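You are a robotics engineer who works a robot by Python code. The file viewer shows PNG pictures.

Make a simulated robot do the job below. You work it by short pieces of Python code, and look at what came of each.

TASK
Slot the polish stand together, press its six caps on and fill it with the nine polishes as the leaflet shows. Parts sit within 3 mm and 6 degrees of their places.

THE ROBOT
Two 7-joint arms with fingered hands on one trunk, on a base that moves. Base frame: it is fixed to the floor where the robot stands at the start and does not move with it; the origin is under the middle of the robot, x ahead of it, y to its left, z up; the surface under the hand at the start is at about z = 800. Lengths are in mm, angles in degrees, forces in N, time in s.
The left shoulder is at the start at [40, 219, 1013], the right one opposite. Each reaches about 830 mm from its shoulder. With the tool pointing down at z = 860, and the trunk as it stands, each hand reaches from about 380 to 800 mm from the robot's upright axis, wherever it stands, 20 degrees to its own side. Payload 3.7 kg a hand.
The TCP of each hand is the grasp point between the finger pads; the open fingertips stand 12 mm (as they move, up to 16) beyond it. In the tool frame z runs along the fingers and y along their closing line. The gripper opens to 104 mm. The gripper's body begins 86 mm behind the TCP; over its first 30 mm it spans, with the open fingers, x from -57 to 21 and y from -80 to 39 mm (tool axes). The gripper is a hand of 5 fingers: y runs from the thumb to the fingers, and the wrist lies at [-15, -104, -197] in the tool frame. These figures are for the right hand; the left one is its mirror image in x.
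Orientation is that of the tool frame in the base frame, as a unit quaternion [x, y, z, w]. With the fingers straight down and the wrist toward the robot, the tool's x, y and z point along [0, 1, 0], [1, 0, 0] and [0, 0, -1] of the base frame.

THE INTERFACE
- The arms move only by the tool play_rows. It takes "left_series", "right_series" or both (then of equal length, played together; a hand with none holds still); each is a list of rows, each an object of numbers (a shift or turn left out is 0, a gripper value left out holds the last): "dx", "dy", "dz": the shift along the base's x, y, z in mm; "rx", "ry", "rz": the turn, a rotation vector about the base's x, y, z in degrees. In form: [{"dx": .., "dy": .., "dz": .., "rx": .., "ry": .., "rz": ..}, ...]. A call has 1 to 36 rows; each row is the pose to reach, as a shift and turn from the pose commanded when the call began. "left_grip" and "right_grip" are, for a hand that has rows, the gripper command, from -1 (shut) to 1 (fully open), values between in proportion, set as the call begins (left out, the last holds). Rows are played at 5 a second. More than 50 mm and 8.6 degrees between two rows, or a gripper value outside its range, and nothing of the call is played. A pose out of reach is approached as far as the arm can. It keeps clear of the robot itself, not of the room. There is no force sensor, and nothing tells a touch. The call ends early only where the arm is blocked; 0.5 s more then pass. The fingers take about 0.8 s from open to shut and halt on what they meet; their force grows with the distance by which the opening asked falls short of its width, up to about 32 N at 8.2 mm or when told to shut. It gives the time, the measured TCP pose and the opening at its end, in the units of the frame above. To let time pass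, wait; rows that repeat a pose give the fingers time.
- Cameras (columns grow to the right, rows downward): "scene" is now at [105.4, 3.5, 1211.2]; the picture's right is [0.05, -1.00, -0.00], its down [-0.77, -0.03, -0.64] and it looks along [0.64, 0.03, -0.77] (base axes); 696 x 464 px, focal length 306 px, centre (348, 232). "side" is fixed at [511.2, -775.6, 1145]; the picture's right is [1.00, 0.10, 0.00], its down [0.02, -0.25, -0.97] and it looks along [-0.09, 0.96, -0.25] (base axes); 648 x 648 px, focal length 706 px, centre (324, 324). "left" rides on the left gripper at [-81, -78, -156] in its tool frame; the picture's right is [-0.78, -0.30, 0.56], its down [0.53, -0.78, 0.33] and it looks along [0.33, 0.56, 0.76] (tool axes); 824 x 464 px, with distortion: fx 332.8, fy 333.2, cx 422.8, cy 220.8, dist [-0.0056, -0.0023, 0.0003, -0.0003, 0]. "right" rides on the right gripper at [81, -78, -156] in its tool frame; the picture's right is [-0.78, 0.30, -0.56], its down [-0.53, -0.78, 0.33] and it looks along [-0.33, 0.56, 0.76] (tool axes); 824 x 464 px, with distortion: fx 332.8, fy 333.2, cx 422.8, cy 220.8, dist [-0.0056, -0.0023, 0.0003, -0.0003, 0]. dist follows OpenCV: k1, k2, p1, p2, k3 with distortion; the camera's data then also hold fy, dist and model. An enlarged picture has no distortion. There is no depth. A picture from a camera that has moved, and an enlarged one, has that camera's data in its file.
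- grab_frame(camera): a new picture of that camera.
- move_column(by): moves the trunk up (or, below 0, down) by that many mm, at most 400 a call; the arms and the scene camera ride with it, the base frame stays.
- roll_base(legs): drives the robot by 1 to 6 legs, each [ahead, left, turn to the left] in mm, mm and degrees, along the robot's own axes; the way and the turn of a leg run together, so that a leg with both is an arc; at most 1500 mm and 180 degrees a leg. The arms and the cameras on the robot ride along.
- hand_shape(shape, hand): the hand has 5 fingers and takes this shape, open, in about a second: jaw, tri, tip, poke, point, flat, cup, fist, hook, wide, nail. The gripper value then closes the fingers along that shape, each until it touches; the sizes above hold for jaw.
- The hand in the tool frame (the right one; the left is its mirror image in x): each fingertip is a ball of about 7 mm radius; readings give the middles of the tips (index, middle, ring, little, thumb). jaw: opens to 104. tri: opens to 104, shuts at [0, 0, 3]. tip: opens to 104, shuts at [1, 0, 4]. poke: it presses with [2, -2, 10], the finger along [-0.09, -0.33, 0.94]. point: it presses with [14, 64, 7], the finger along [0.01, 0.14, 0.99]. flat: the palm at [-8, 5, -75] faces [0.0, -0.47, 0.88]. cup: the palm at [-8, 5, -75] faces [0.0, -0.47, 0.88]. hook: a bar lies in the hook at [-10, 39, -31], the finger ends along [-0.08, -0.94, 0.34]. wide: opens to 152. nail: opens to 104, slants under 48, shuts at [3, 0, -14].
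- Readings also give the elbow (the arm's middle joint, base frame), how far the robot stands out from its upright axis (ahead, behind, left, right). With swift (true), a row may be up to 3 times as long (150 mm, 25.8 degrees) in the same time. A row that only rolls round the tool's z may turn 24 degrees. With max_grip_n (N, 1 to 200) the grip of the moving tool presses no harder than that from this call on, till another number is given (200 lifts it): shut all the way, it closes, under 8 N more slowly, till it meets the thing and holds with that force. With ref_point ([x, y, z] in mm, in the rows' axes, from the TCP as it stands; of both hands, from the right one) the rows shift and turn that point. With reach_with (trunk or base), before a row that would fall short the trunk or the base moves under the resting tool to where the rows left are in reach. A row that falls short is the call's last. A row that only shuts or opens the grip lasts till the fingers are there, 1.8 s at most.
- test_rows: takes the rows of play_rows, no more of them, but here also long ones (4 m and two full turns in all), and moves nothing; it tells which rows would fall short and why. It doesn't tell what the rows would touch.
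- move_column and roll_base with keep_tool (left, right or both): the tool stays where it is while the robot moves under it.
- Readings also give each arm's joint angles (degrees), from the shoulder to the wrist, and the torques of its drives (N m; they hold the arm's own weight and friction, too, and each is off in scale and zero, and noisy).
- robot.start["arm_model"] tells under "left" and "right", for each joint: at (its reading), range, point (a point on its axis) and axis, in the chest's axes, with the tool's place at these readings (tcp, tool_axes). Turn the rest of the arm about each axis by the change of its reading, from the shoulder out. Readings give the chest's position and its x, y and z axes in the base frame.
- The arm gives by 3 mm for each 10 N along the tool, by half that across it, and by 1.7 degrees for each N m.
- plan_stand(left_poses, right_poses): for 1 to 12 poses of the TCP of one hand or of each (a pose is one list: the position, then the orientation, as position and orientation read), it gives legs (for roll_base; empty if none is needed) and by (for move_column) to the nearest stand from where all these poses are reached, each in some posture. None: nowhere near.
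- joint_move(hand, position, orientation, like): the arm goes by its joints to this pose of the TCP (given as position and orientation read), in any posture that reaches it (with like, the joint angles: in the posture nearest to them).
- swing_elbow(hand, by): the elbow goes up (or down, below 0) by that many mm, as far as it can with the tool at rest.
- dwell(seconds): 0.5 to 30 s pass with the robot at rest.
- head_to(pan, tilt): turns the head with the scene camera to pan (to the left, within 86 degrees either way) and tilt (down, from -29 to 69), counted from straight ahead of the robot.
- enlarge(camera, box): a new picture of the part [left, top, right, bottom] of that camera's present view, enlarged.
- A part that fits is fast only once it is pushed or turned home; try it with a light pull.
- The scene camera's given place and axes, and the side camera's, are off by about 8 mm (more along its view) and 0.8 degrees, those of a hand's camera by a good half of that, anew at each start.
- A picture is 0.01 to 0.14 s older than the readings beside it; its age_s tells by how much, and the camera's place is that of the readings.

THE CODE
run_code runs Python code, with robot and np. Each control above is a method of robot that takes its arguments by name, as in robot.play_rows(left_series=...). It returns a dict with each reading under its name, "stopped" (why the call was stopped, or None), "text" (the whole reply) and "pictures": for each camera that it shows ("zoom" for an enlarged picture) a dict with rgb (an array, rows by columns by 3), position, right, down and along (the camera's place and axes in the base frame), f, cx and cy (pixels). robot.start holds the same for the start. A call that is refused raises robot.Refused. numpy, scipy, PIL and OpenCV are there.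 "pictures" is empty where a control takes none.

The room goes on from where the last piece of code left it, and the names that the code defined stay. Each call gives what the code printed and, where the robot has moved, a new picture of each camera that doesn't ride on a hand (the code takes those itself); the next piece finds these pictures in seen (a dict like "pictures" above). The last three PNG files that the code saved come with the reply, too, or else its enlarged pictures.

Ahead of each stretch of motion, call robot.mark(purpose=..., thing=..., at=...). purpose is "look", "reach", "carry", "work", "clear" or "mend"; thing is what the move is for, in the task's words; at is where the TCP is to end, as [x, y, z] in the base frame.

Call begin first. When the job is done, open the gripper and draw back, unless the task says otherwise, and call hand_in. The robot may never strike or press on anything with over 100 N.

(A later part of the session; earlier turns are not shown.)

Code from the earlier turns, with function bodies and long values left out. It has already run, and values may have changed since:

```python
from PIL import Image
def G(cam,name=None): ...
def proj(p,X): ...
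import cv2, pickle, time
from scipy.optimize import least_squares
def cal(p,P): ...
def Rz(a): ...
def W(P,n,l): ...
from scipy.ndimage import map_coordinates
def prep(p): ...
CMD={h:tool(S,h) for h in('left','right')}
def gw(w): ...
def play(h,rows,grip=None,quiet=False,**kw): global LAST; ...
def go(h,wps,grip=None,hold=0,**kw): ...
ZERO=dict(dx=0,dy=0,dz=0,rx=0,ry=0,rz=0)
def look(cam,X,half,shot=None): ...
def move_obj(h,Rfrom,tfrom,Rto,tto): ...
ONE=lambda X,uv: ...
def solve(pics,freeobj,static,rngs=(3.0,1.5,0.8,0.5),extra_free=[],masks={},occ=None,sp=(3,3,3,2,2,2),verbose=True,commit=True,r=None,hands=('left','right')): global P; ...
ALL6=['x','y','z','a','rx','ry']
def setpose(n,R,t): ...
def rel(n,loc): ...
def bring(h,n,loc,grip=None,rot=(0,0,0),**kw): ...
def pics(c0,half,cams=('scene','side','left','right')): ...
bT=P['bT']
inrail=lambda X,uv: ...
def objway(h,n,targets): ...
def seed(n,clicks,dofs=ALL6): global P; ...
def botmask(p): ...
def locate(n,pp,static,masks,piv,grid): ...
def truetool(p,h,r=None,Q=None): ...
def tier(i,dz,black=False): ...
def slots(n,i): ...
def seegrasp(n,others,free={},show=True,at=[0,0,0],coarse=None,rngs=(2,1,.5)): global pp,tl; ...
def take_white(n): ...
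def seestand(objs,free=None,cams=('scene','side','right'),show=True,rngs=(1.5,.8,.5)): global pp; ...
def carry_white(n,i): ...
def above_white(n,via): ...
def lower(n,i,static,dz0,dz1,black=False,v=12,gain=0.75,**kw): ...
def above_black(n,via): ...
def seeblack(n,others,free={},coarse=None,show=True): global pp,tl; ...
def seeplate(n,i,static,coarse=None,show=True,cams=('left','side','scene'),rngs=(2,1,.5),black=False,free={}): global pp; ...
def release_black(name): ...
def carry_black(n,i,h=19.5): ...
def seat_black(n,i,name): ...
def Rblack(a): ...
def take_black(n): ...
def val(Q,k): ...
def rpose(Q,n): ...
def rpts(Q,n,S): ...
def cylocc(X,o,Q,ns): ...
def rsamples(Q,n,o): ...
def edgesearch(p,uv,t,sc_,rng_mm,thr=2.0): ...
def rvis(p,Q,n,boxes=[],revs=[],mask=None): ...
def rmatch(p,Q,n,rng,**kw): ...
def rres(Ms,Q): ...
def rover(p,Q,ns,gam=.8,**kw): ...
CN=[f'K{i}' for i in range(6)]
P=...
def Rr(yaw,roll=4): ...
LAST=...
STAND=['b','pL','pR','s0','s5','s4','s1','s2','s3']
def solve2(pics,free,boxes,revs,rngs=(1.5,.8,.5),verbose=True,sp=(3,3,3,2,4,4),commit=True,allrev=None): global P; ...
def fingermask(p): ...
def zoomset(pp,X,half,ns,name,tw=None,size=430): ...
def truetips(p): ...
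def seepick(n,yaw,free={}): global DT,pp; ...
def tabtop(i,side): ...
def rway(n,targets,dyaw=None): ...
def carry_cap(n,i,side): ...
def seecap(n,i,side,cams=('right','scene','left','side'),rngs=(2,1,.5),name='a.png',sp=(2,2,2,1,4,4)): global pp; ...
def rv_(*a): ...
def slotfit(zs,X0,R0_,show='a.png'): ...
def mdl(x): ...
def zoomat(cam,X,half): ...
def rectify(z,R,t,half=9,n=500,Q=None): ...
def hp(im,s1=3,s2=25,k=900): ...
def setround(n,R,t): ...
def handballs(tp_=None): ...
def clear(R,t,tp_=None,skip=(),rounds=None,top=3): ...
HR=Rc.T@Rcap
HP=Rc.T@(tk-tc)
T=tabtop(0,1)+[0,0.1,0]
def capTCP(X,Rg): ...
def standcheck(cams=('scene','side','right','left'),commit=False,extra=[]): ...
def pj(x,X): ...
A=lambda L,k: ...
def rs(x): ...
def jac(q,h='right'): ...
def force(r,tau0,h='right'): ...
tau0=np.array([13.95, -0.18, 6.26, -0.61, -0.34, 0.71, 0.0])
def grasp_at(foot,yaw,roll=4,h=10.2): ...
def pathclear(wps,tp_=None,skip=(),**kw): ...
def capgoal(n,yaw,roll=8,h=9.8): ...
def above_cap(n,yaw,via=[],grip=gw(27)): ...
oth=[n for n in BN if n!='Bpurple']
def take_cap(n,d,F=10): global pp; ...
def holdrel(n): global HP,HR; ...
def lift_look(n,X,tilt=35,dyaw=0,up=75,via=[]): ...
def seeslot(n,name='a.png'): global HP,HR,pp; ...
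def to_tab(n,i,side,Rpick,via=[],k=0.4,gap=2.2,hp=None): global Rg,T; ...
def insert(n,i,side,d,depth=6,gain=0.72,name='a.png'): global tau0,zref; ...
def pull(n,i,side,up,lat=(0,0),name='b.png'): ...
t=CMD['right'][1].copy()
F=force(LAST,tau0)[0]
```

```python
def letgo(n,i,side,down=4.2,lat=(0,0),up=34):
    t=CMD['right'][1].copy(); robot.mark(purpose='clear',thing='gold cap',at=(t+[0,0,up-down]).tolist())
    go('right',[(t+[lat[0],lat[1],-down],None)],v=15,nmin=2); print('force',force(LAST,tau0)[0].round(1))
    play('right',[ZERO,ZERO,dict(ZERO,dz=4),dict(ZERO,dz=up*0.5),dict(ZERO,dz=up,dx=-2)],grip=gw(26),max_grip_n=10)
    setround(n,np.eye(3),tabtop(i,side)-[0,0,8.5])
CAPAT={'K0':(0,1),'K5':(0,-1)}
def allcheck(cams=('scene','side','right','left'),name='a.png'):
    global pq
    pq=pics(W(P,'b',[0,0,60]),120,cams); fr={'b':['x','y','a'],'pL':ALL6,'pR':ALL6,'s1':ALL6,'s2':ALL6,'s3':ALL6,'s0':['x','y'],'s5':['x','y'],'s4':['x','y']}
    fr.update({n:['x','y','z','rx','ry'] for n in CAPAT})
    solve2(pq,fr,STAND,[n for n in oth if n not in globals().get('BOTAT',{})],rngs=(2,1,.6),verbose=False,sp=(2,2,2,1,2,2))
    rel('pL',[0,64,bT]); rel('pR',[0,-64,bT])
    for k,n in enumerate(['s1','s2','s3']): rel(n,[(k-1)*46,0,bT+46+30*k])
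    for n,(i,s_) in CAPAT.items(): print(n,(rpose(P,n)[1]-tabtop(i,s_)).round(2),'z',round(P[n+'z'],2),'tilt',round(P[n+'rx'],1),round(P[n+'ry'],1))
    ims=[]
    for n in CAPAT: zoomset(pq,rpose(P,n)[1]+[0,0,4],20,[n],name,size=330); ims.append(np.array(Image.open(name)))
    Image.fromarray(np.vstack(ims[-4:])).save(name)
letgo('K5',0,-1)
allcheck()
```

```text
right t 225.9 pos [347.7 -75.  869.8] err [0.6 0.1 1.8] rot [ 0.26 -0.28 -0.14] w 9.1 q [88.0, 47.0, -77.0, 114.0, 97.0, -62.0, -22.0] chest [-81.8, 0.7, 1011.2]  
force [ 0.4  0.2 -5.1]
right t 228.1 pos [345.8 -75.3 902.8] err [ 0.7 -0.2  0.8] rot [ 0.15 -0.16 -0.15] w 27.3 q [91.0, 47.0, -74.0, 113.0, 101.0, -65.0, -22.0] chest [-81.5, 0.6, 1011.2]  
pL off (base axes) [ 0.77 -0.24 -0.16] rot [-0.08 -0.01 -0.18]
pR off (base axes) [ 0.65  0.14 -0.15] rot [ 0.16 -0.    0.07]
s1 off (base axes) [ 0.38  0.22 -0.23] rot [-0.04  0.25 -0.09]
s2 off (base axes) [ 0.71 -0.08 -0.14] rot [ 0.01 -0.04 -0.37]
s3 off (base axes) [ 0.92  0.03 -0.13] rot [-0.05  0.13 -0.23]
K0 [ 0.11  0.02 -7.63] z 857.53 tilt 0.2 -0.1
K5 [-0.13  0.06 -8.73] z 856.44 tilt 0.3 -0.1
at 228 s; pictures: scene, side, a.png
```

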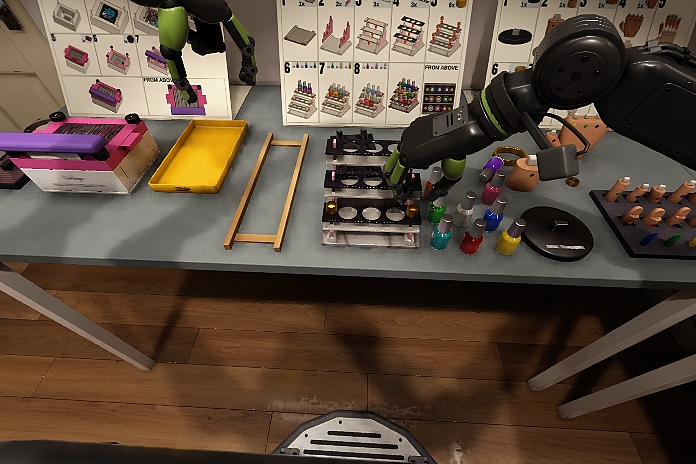

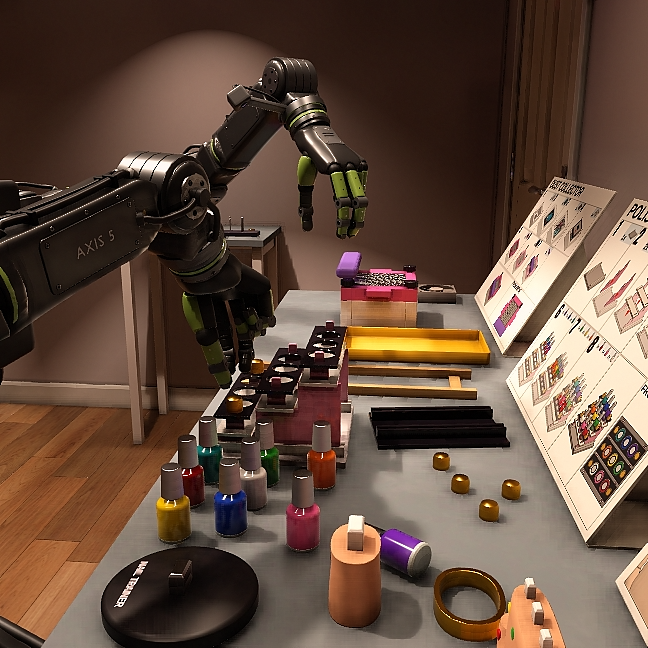

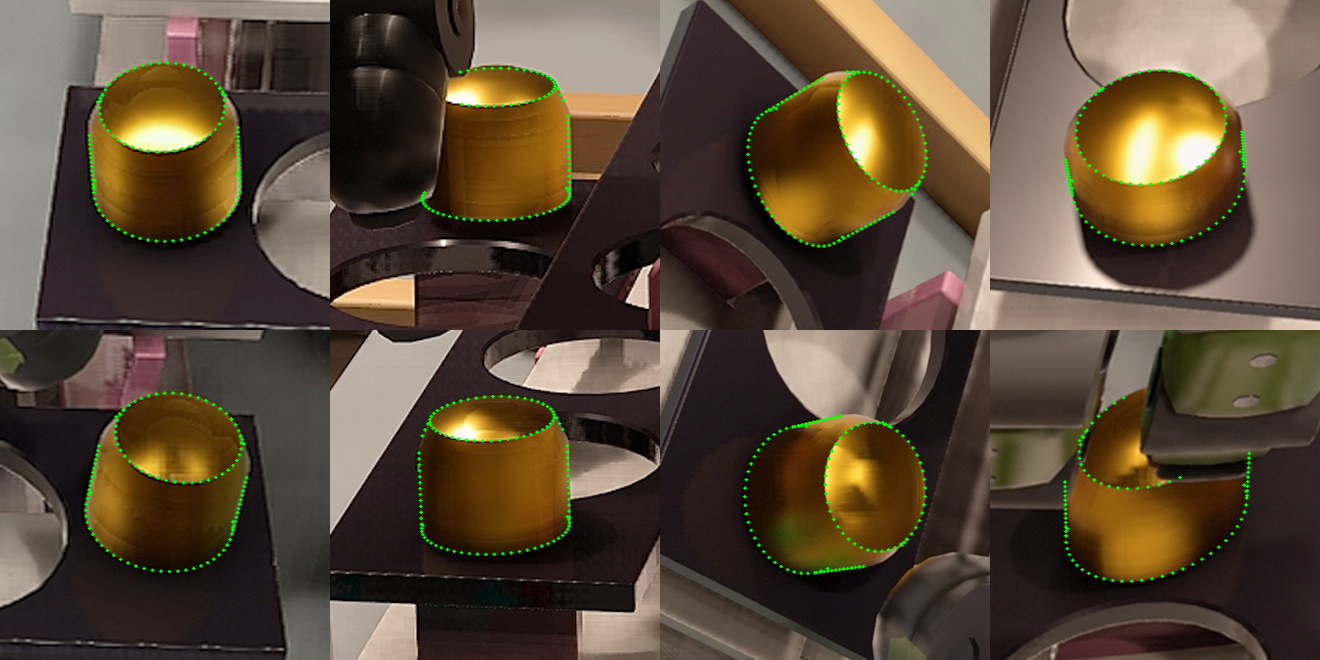

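```python
g=G('side'); g['cam']='side'; q=cal(g,P)
z=robot.enlarge(camera='side',box=[360,380,530,550])['pictures']['zoom']; z=dict(z,cam='side'); qz=cal(z,P)
im=(255*(z['rgb']/255.)**0.5).astype(np.uint8); im=cv2.resize(im,None,fx=2,fy=2,interpolation=cv2.INTER_CUBIC)
for y in(-60,-40,-20,0):
    for x in range(500,640,20):
        u,v=proj(qz,[x,y,800])*2; cv2.circle(im,(int(u),int(v)),3,(255,0,0),-1)
    cv2.putText(im,str(y),(int(u)+10,int(v)),0,0.7,(255,0,0),2)
Image.fromarray(im).save('a.png')
pp=[look('side',[600,-130,810],70),look('scene',[600,-130,810],70),look('left',[600,-130,810],80)]
old={n:(P[n+'x'],P[n+'y']) for n in CN[1:5]}
solve2(pp,{n:['x','y'] for n in CN[1:5]},[],[],rngs=(2,1,.5),commit=False)
print(old)
```

```text
fit {'K1x': (570.92, 0.08), 'K1y': (-74.45, 0.14), 'K2x': (586.82, 0.07), 'K2y': (-124.01, 0.13), 'K3x': (635.58, 0.08), 'K3y': (-130.86, 0.14), 'K4x': (608.66, 0.08), 'K4y': (-173.87, 0.14)}
   [('side', 'K1', 110, 0.03), ('side', 'K2', 110, 0.03), ('side', 'K3', 109, 0.05), ('side', 'K4', 110, 0.04), ('left', 'K1', 108, 0.06), ('left', 'K2', 108, 0.08), ('left', 'K3', 108, 0.1), ('left', 'K4', 109, 0.13)]
{'K1': (570.9548795220982, -74.41790580188774), 'K2': (586.8535408423126, -123.94258225282275), 'K3': (635.5968870245996, -130.79338958126314), 'K4': (608.6993142001901, -173.7575133731514)}
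at 228 s; pictures: a.png
```

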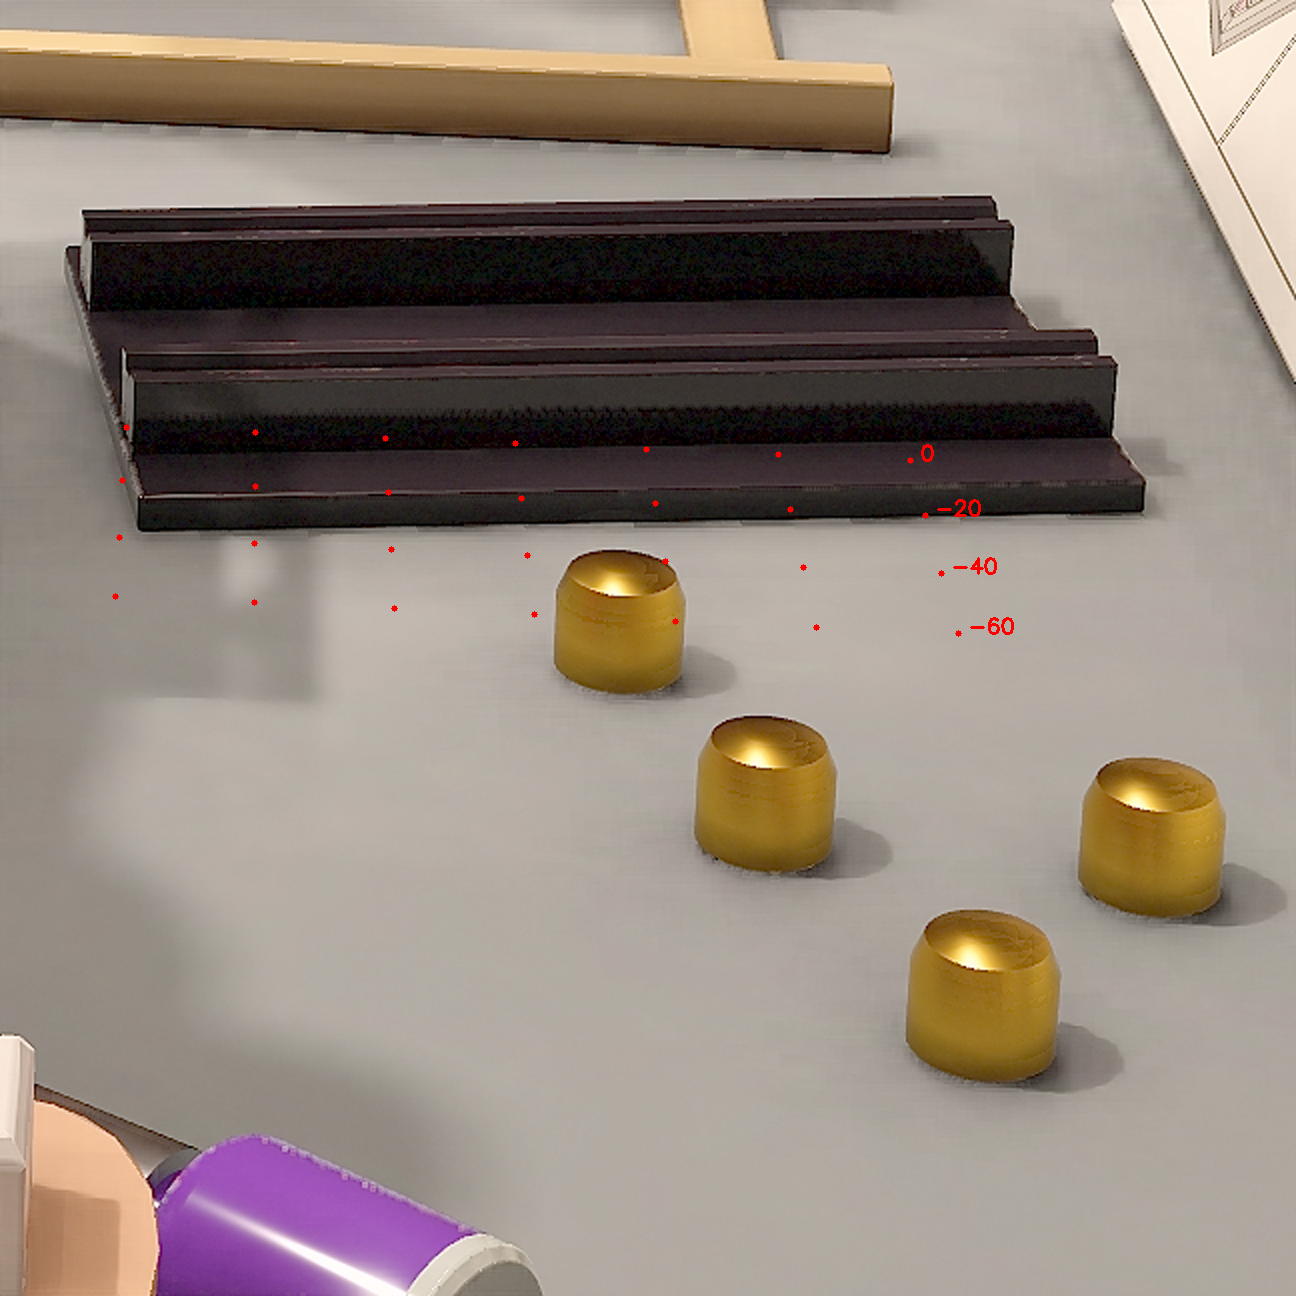

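```python
_hb=handballs
def handballs(tp_=None):
    return np.vstack([_hb(tp_),[[81,-78,-156,38],[50,-85,-175,30],[-15,-104,-197,48],[-15,-40,-115,42],[-15,-70,-155,42],[-15,10,-85,32]]])
for n in CN[1:5]: P[n+'z']=800.
t=CMD['right'][1].copy(); R8=Rr(80,8)
above_cap('K1',80,via=[(t+[0,-3,55],None),([520,-80,962],R8)])
seepick('K1',80)
```

```text
clear (19.6, 'K2', 24, 12, 13, array([570., -75., 825.]))
right t 231.2 pos [570.1 -74.5 827.5] err [-0.2  0.8  2.1] rot [ 0.   -0.06 -0.  ] w 28.5 q [86.0, 16.0, -75.0, 43.0, 104.0, -70.0, -60.0] chest [-81.2, 1.2, 1009.0]  
fit {}
   [('right', 'st', 278, 0.05), ('side', 'st', 190, 0.05), ('scene', 'st', 186, 0.05)]
true-cmd [0.67 0.7  2.68] [-0.   -0.11 -0.01]
tips from cap foot [[19.2, 8.3, 22.9], [21.2, -9.8, 25.5], [-22.1, -0.8, 24.1]]
at 231 s; pictures: scene, side, a.png
```

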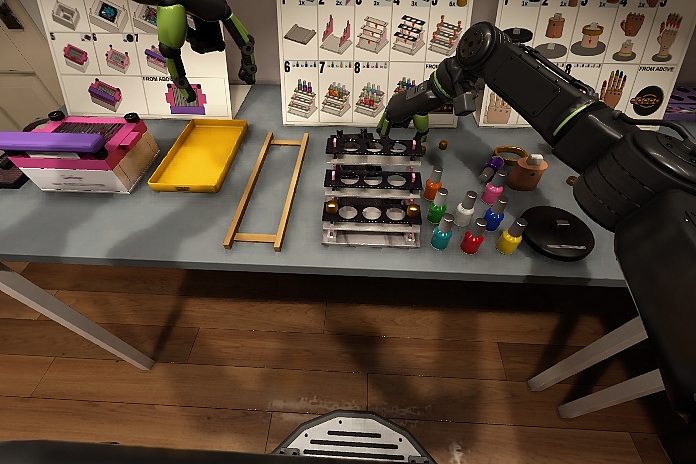

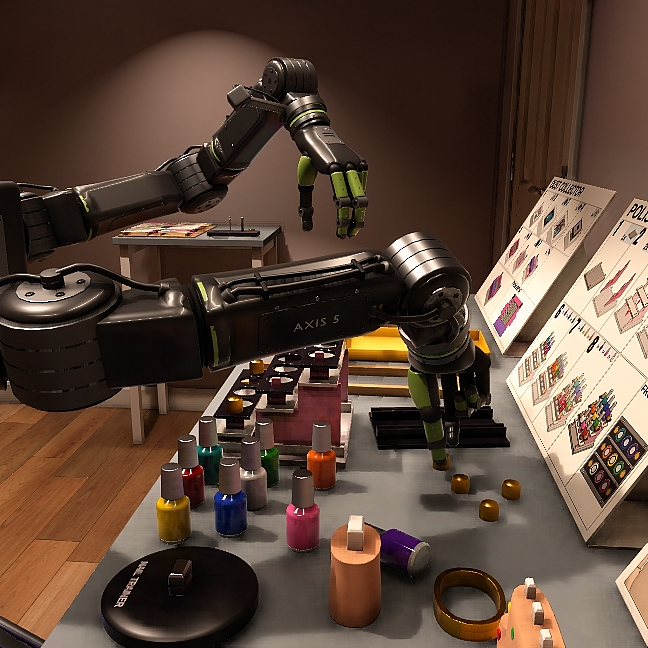

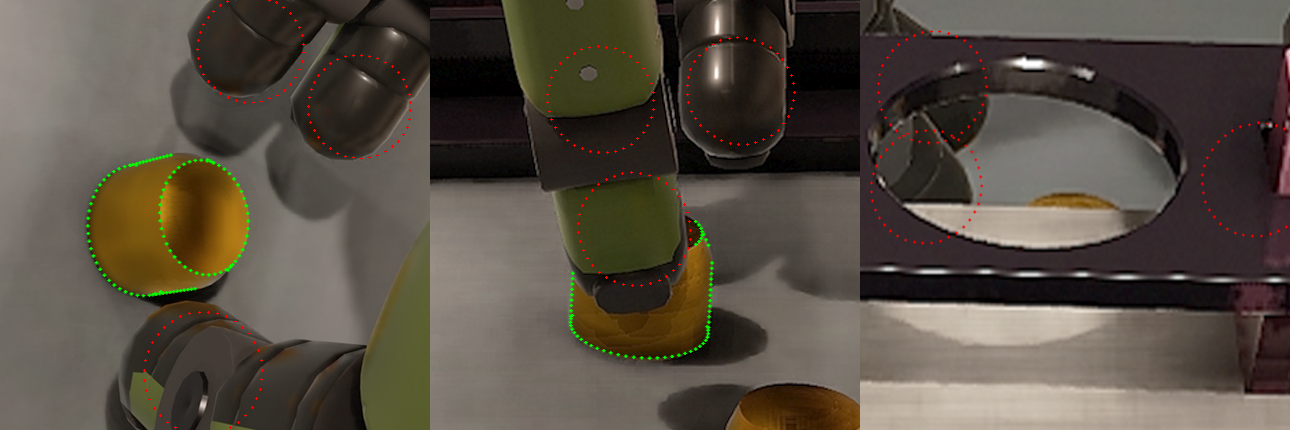

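```python
take_cap('K1',np.array([0.0,0.3,-13.2]))
```

```text
right t 232.5 pos [569.2 -75.1 811.6] err [-1.1 -0.1 -0.6] rot [ 0.12 -0.07  0.01] w 28.5 q [85.0, 15.0, -75.0, 42.0, 104.0, -69.0, -61.0] chest [-81.5, 1.2, 1009.0]  
right t 234.2 pos [569.4 -75.1 811.8] err [-0.9 -0.1 -0.4] rot [ 0.13 -0.07 -0.11] w 9.5 q [85.0, 15.0, -75.0, 42.0, 104.0, -69.0, -61.0] chest [-81.5, 1.3, 1009.0]  
[[8.3, 10.3, 4.0], [-8.8, 10.9, 4.1], [-25.0, -6.9, -61.5], [-36.3, -8.3, -67.5], [0.0, -14.5, 2.7]]
fit {'K1x': (570.87, 0.16), 'K1y': (-74.21, 0.39), 'K1z': (800.39, 0.23), 'K1rx': (-1.17, 1.23), 'K1ry': (-0.23, 0.83)}
   [('right', 'K1', 57, 0.06), ('right', 'st', 156, 0.04), ('side', 'K1', 37, 0.05), ('side', 'st', 148, 0.06), ('scene', 'st', 361, 0.06)]
true-cmd [-0.32  0.74  0.43] [ 0.14 -0.13 -0.05]
tips from cap foot [[10.1, 8.5, 7.1], [10.7, -8.4, 9.4], [-14.7, 0.5, 9.5]]
at 234 s; pictures: scene, side, b.png
```

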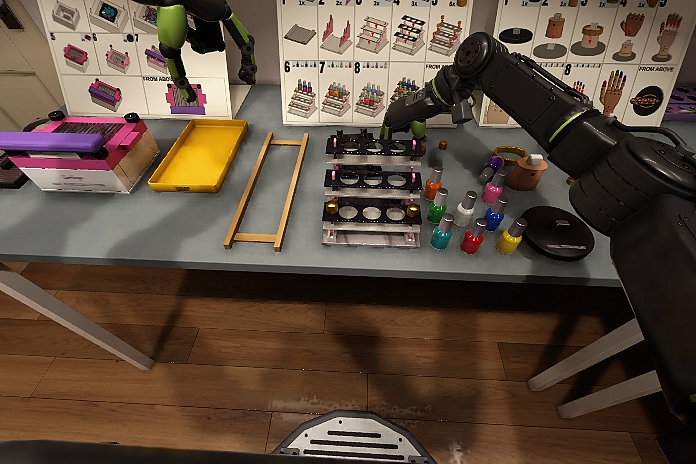

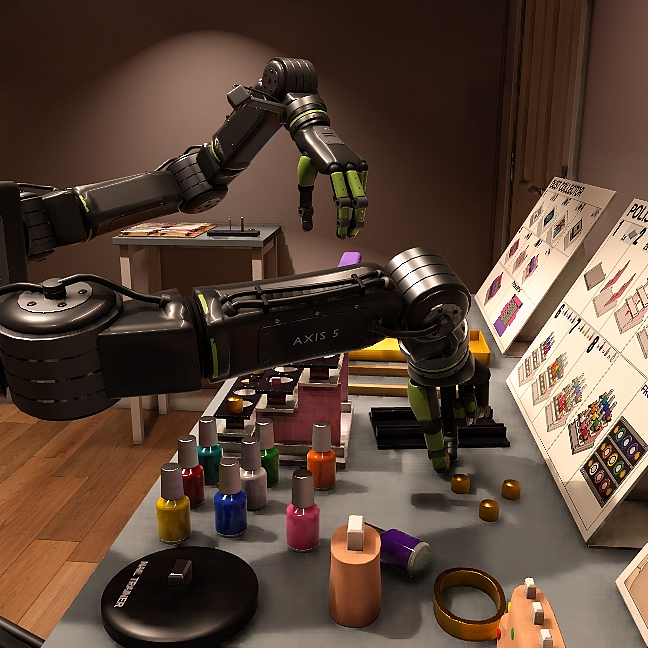

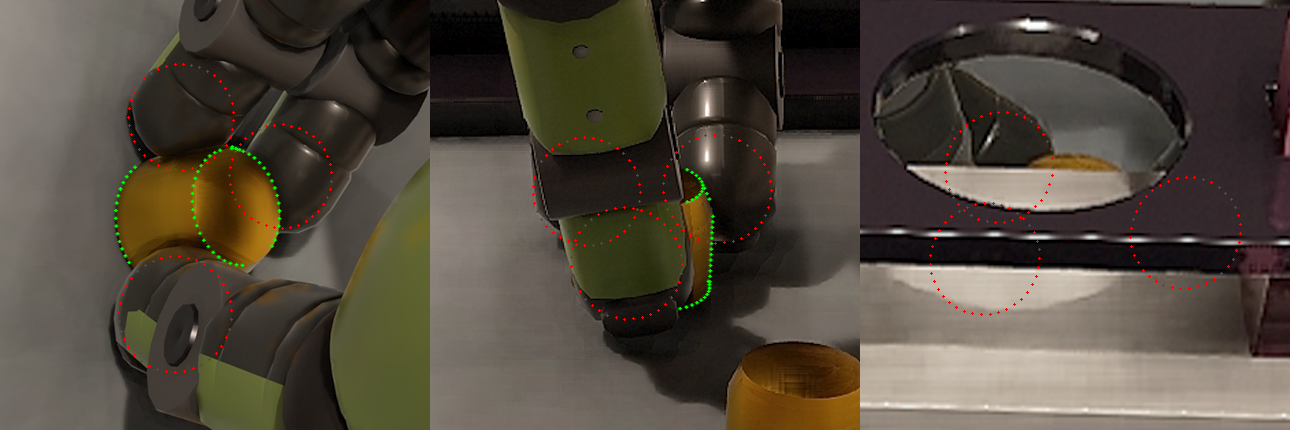

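```python
lift_look('K1',np.array([450,-30,985.]),tilt=33,up=125)
yaw=seeslot('K1')
```

```text
ik 23.7 clear (21.2, 'K2', 26, 0, 11, array([570., -75., 820.]))
right t 236.9 pos [449.6 -28.8 983.6] err [-0.4  1.2 -1.4] rot [-0.35 -0.11 -0.17] w 9.0 q [111.0, 7.0, -87.0, 62.0, 97.0, -96.0, -30.0] chest [-82.8, 1.6, 1010.6]  
fit {'K1x': (450.43, 0.11), 'K1y': (-36.14, 0.19), 'K1z': (973.52, 0.1), 'K1rx': (-35.9, 0.75), 'K1ry': (-0.91, 0.66)}
   [('right', 'st', 346, 0.09), ('side', 'st', 178, 0.08), ('scene', 'st', 96, 0.09), ('right', 'K1', 47, 0.06), ('side', 'K1', 88, 0.07), ('scene', 'K1', 57, 0.09)]
slot [ -2.49   0.87 -28.1   -0.22   0.17] a0 -19.6 res 0.126 hand yaw to place 108.4 tool z [ 0.09  0.13 -0.99] HP [ 1.6  1.2 12.9]
at 237 s; pictures: scene, side, a.png
```

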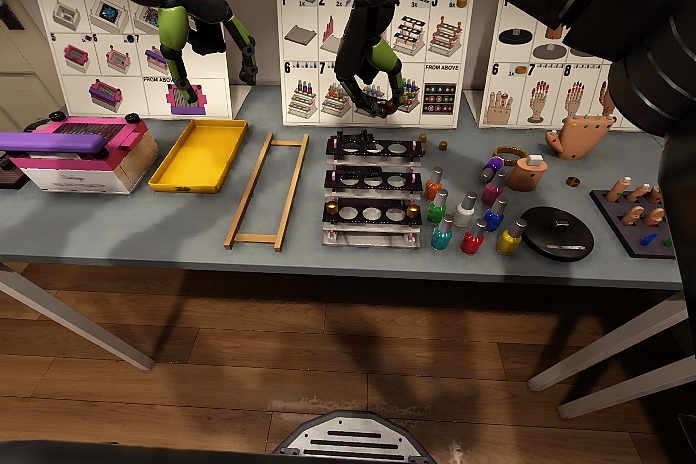

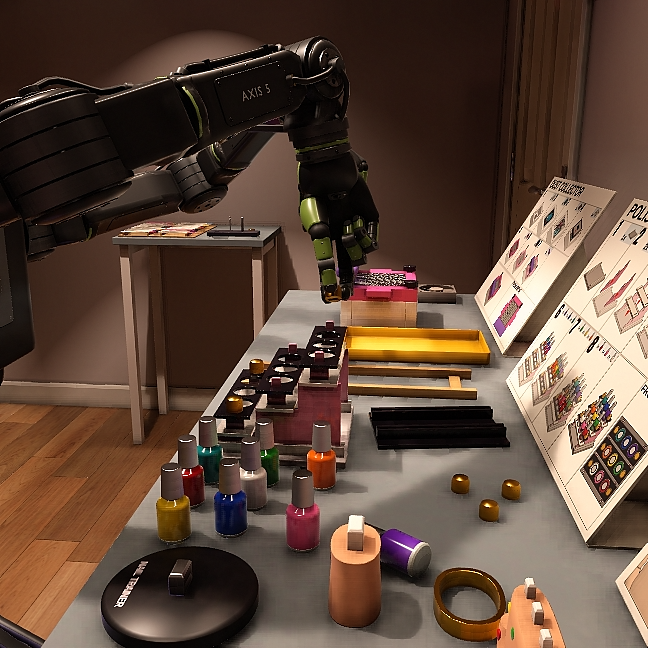

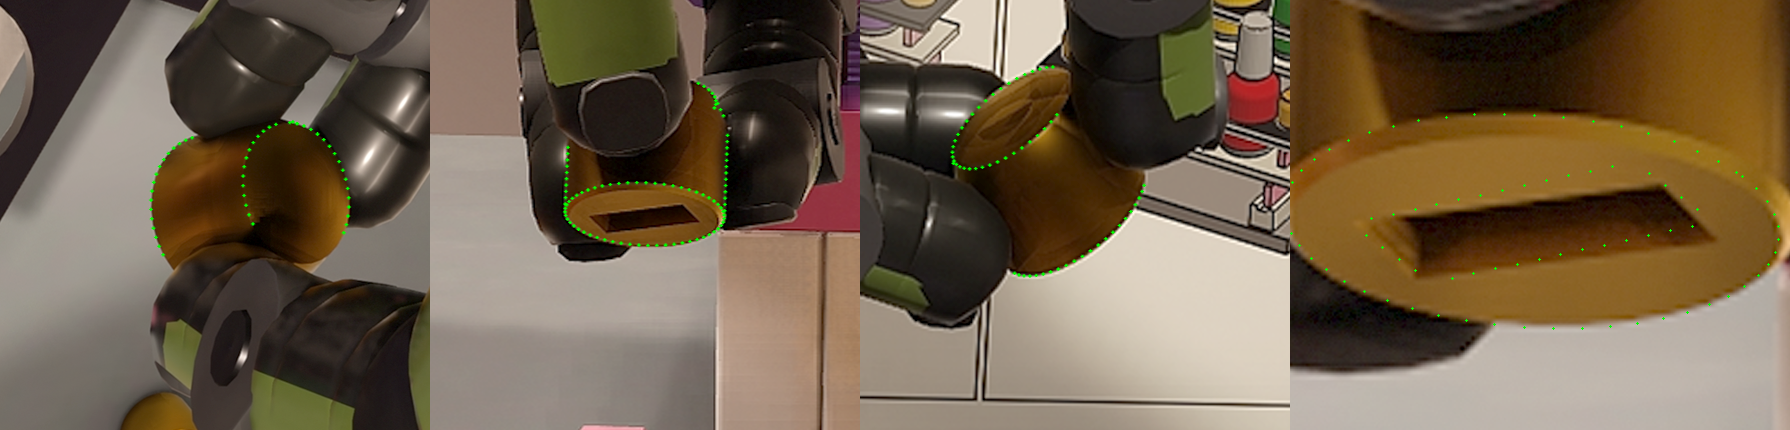

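```python
def slotonly(n,name='a.png'):
    global HR,HP
    Rc,tc=CMD['right']; Rk,tk=rpose(P,n); z=zoomat('side',tk,22); q=cal(z,P); g_=prep(z)
    u=np.linspace(-.85,.85,14); v=np.linspace(-.6,.6,4); L,Wd=5.665,2.58
    ol=Rk.T@(q['position']-tk); az=np.arctan2(ol[1],ol[0]); an=np.arange(0,6.28,0.12); an2=az+np.arange(-1.1,1.11,0.11)
    sl=np.concatenate([np.c_[u*L,0*u+s*Wd,0*u] for s in(1,-1)]+[np.c_[0*v+s*L,v*Wd,0*v] for s in(1,-1)]); ts=np.concatenate([np.tile([1,0,0],(28,1)),np.tile([0,1,0],(8,1))])
    rg_=np.vstack([8.4*np.c_[np.cos(an),np.sin(an),0*an],np.c_[9*np.cos(an2),9*np.sin(an2),0.6+0*an2]]); aa=np.r_[an,an2]; tr=np.c_[-np.sin(aa),np.cos(aa),0*aa]
    def fr(x): return Rk@rv_(x[0],x[1],0),tk+x[3]*q['right']+x[4]*q['down']
    def im_(x,e=0): R,t=fr(x); return proj(q,np.vstack([(sl+e*ts)@Rz(x[2]).T,rg_+e*tr])@R.T+t)
    sc_=q['f']/((tk-q['position'])@q['along']); gray=cv2.GaussianBlur(z['rgb'][...,0].astype(np.float32),(0,0),1.2); gm=np.hypot(cv2.Sobel(gray,-1,1,0),cv2.Sobel(gray,-1,0,1))
    best=[]
    for a in np.arange(-90,90,2.):
        uv=im_([0,0,a,0,0])[:36]
        for dx in np.arange(-.6,.61,.2):
            for dy in np.arange(-.6,.61,.1): best.append((np.sqrt(map_coordinates(gm,[uv[:,1]-.5+dy*sc_,uv[:,0]-.5+dx*sc_],order=1)).mean(),a,dx,dy))
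    b=max(best); x=np.array([0,0,b[1],b[2],b[3]])
    for rg in(.25,.2,.15):
        uv=im_(x); t=im_(x,0.1)-uv; t/=np.linalg.norm(t,axis=1)[:,None]
        m,nrm,good=edgesearch(z,uv,t,np.full(len(uv),sc_),rg)
        s=least_squares(lambda x:np.r_[(((im_(x)-m)*nrm).sum(1)/sc_)[good]/0.05,x[:2]/1.0],x,loss='soft_l1'); x=s.x
    R,t=fr(x); R=R@Rz(x[2]); HR=Rc.T@R; HP=Rc.T@(tk-tc); Rg=Rz(P['pLa'])@HR.T; yaw=np.degrees(np.arctan2(Rg[1,1],Rg[0,1]))
    print('slot',x.round(2),'res',np.median(np.abs(s.fun)*.05).round(3),'hand yaw to place',round(yaw,1),'tool z',Rg[:,2].round(2),'HP',HP.round(1))
    o=cv2.resize((255*(z['rgb']/255.)**0.55).astype(np.uint8),None,fx=3,fy=3,interpolation=cv2.INTER_CUBIC)
    for a,b in im_(x)*3: cv2.circle(o,(int(a),int(b)),2,(0,255,0),-1)
    Image.fromarray(o[640:1240,470:1470]).save(name); return yaw
def seeslot(n):
    global pp
    tk=rpose(P,n)[1]; pp=[look('right',tk+[0,0,-20],75),look('side',tk,40),look('scene',tk,60)]
    solve2(pp,{n:['x','y','z','rx','ry']},STAND,[],rngs=(3,2,1,.5),sp=(2,2,2,1,3,3)); zoomset(pp,tk,24,[n],'b.png')
    return slotonly(n)
yaw=slotonly('K1')
```

```text
slot [  0.72  -0.25 -17.77  -0.08   0.5 ] res 0.017 hand yaw to place 98.0 tool z [ 0.11  0.05 -0.99] HP [ 1.6  1.2 12.9]
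at 237 s; pictures: a.png
```

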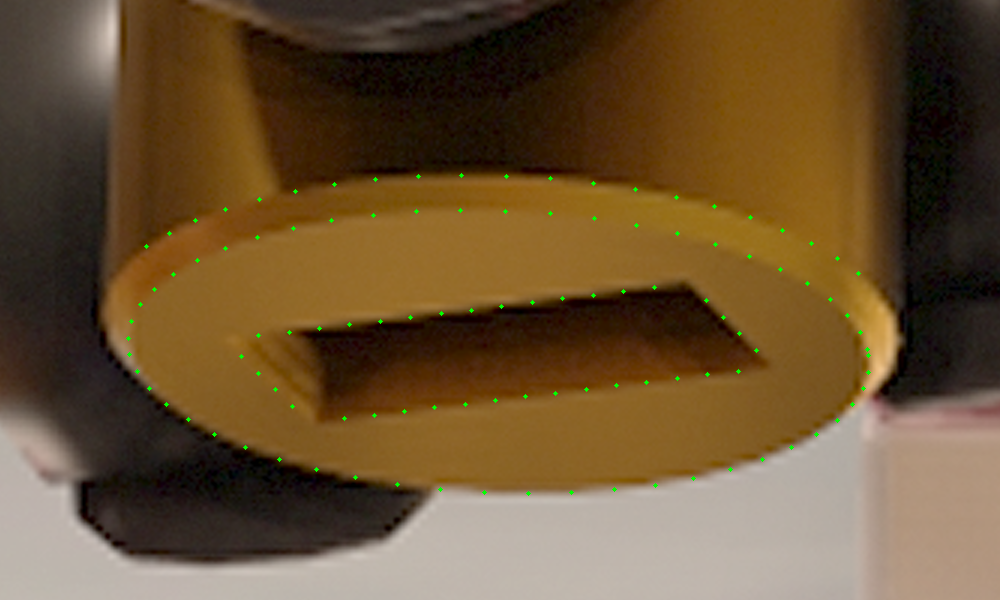

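```python
d=to_tab('K1',1,1,Rr(80,8),via=[([405,35,968],None)],hp=np.array([0.6,0.6,12.3]))
```

```text
clear (5.2, 'pL', 0, 9, 10, array([392.,  52., 910.])) seated [(0.8, 'pL', 0), (0.9, 's2', 0), (10.0, 's4', 12)]
right t 239.3 pos [391.4  52.4 909.6] err [-1.   0.8 -0. ] rot [-0.04  0.23 -0.16] w 9.0 q [92.0, 19.0, -75.0, 85.0, 105.0, -70.0, -35.0] chest [-81.6, 0.9, 1008.5]  
fit {'K1x': (391.3, 0.14), 'K1y': (53.58, 0.2), 'K1z': (895.77, 0.16), 'K1rx': (-1.13, 1.04), 'K1ry': (-0.76, 0.84)}
   [('right', 'st', 231, 0.11), ('scene', 'st', 569, 0.13), ('side', 'st', 675, 0.1), ('right', 'K1', 54, 0.04), ('scene', 'K1', 56, 0.07), ('side', 'K1', 42, 0.07)]
cap foot from tab top [-1.92  1.09  0.6 ] tilt -1.1 -0.8
at 239 s; pictures: scene, side, a.png
```

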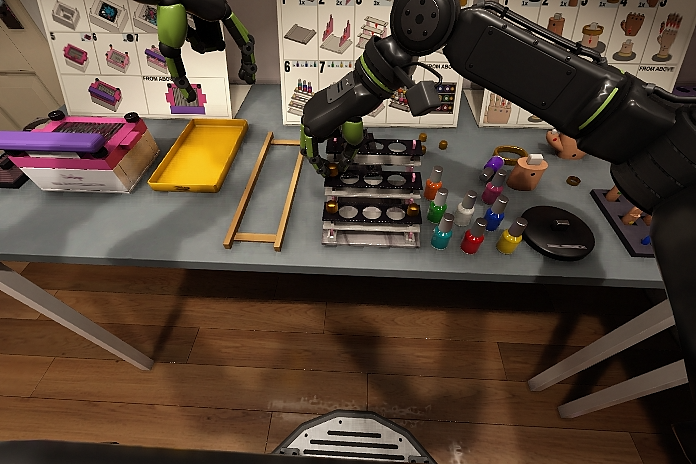

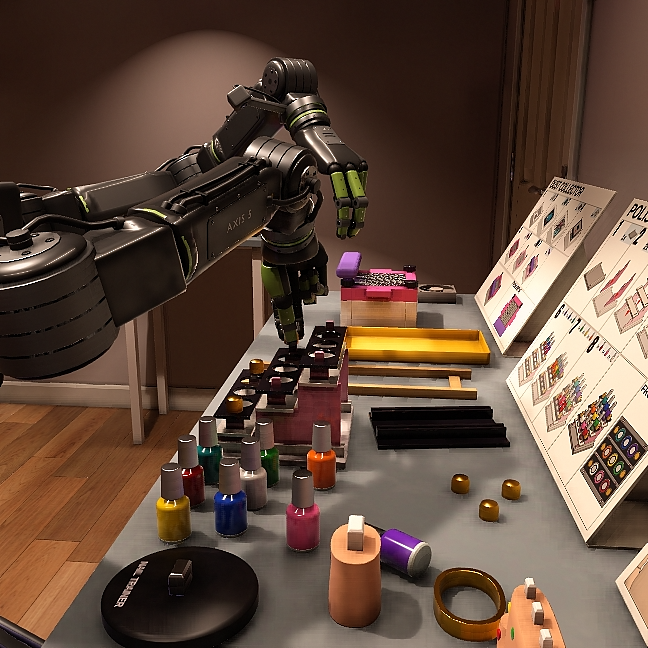

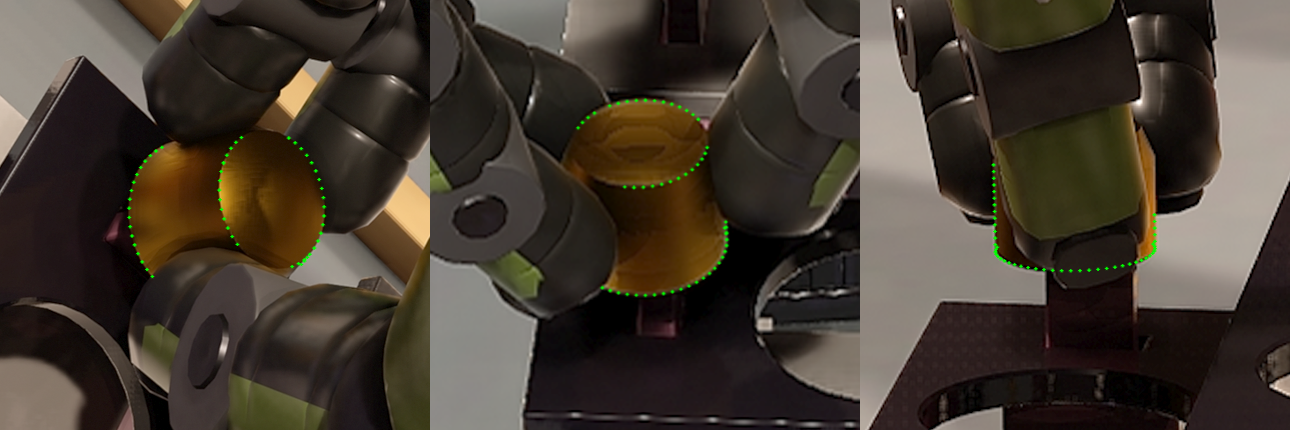

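```python
def insert(n,i,side,d,depth=6,name='a.png',k=0.85):
    global tau0
    T=tabtop(i,side); tau0=np.array(LAST['right_joint torques']); P[n+'rx']*=0.6; P[n+'ry']*=0.7
    err=np.array(LAST['right_position'])-CMD['right'][1]; cor=-(d-err*[.9,.6,0])[:2]*k; o=np.r_[d[:2]+cor,0]; print('correction',cor.round(2))
    wp=rway(n,[T+o+[0,0,min(0.9,d[2])],T+o+[0,0,-depth]])
    robot.mark(purpose='work',thing='press gold cap onto its tab',at=wp[-1][0].tolist())
    go('right',wp,v=10,w=10,blend=0.4); F=force(LAST,tau0)[0]; print('force',F.round(1))
    setround(n,np.eye(3),T+[0,0,-depth+0.6+max(0,-F[2]-2)/1.5])
    return seecap(n,i,side,cams=('right','scene','side'),rngs=(2.5,1.5,1,.5),name=name)
d=insert('K1',1,1,d)
```

```text
correction [ 0.91 -0.51]
right t 240.7 pos [392.7  51.4 902.9] err [-0.7  0.5 -0.1] rot [-0.07  0.2  -0.11] w 9.1 q [91.0, 20.0, -75.0, 85.0, 105.0, -70.0, -35.0] chest [-81.5, 0.8, 1008.5]  
force [-0.7  0.   0.1]
fit {'K1x': (392.74, 0.15), 'K1y': (52.16, 0.19), 'K1z': (889.77, 0.16), 'K1rx': (-0.56, 1.0), 'K1ry': (-0.89, 0.79)}
   [('right', 'st', 219, 0.12), ('scene', 'st', 543, 0.13), ('side', 'st', 659, 0.12), ('right', 'K1', 57, 0.04), ('scene', 'K1', 56, 0.04), ('side', 'K1', 38, 0.1)]
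cap foot from tab top [-0.48 -0.33 -5.4 ] tilt -0.6 -0.9
at 241 s; pictures: scene, side, a.png
```

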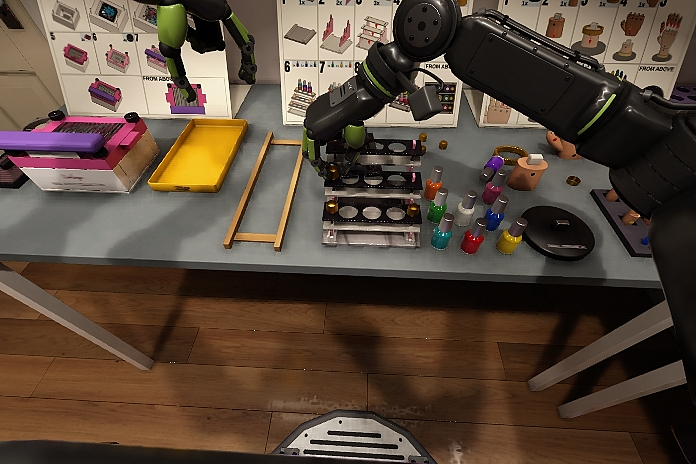

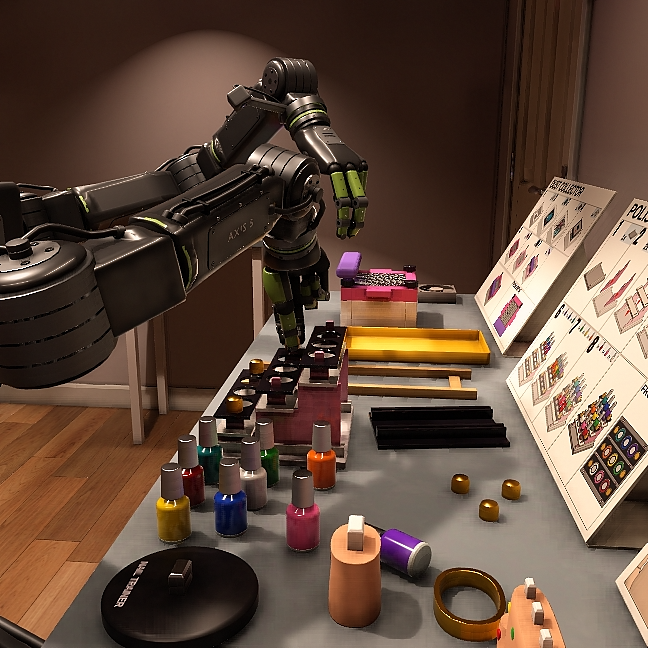

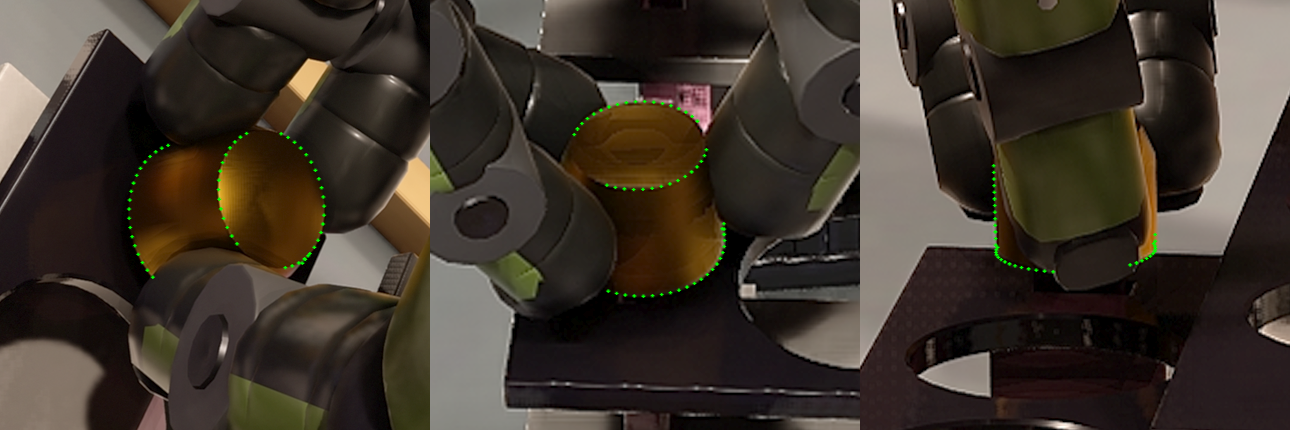

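```python
def press(n,i,side,dz,lat=(0.3,-0.8),G_=18,zguess=-7.8,name='a.png'):
    t=CMD['right'][1].copy(); T=tabtop(i,side); robot.mark(purpose='work',thing='press gold cap home',at=(t+[0,0,-3]).tolist())
    go('right',[(t+[lat[0],lat[1],-dz],None)],v=15,grip=-1,max_grip_n=G_); F=force(LAST,tau0)[0]; print('force',F.round(1),LAST['right_fingertips'])
    setround(n,np.eye(3),T+[0,0,zguess])
    return seecap(n,i,side,cams=('right','scene','side'),rngs=(2.5,1.5,1,.5),name=name)
d=press('K1',1,1,11,lat=(0.6,-0.7))
```

```text
right t 242.1 pos [392.9  52.3 899. ] err [-1.1  2.1  7. ] rot [ 0.07 -0.13 -0.23] w 9.0 q [90.0, 20.0, -75.0, 85.0, 105.0, -69.0, -36.0] chest [-82.7, 1.0, 1008.3]  
force [ 0.6  0.2 -9.9] [[8.6, 9.8, 3.5], [-9.3, 10.3, 4.1], [-24.9, -5.3, -66.6], [-36.4, -4.3, -71.2], [0.4, -13.4, 2.0]]
fit {'K1x': (393.17, 0.15), 'K1y': (52.32, 0.21), 'K1z': (886.19, 0.17), 'K1rx': (-0.2, 1.12), 'K1ry': (-0.57, 0.85)}
   [('right', 'st', 208, 0.13), ('scene', 'st', 536, 0.14), ('side', 'st', 648, 0.13), ('right', 'K1', 47, 0.03), ('scene', 'K1', 49, 0.04), ('side', 'K1', 46, 0.15)]
cap foot from tab top [-0.06 -0.17 -8.97] tilt -0.2 -0.6
at 242 s; pictures: scene, side, a.png
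```

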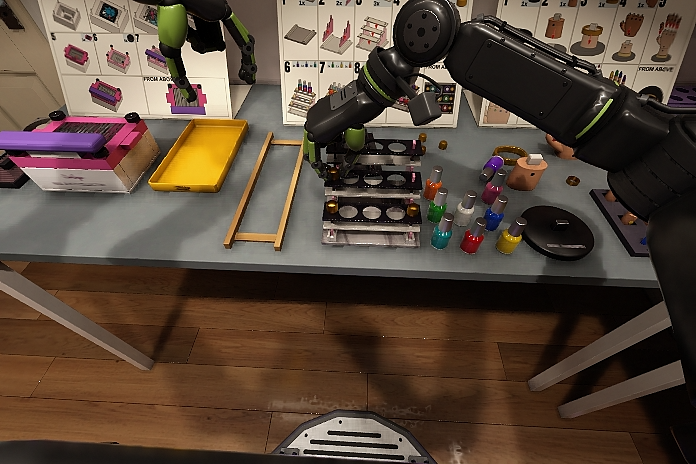

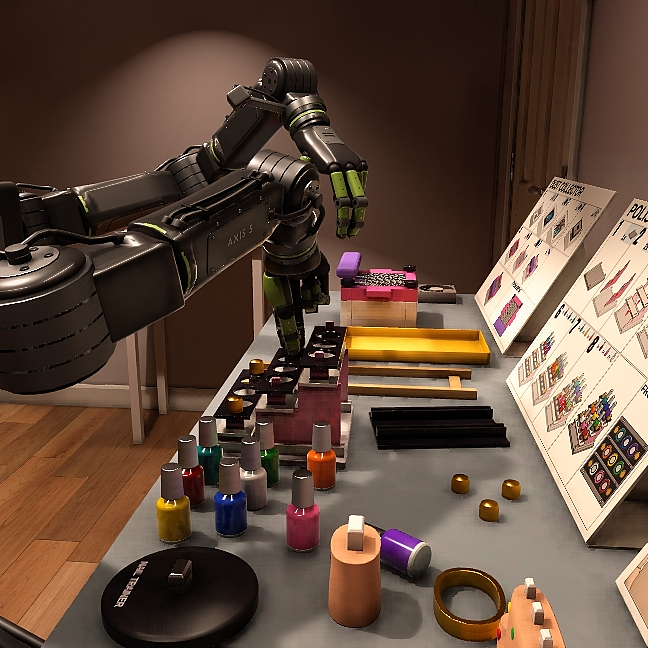

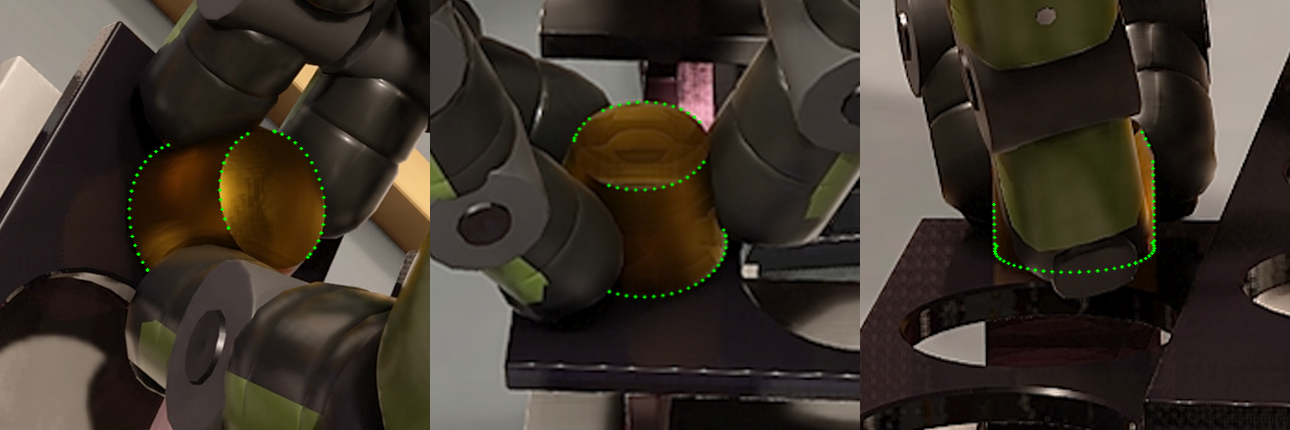

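```python
pull('K1',1,1,9.3,lat=(-0.3,0.7))
```

```text
right t 243.7 pos [393.5  52.1 901. ] err [-0.2  1.2 -0.3] rot [-0.06  0.2  -0.23] w 7.2 q [91.0, 20.0, -75.0, 85.0, 105.0, -70.0, -36.0] chest [-81.7, 1.4, 1010.0]  
force [-0.9 -0.2  1.9]
cap moved [-0.26 -0.86  0.59] tilt 0.3 -0.4 | tab [-0.3  -1.2   0.49] | plate [-0.25 -0.8   0.28]
at 244 s; pictures: scene, side, b.png
```

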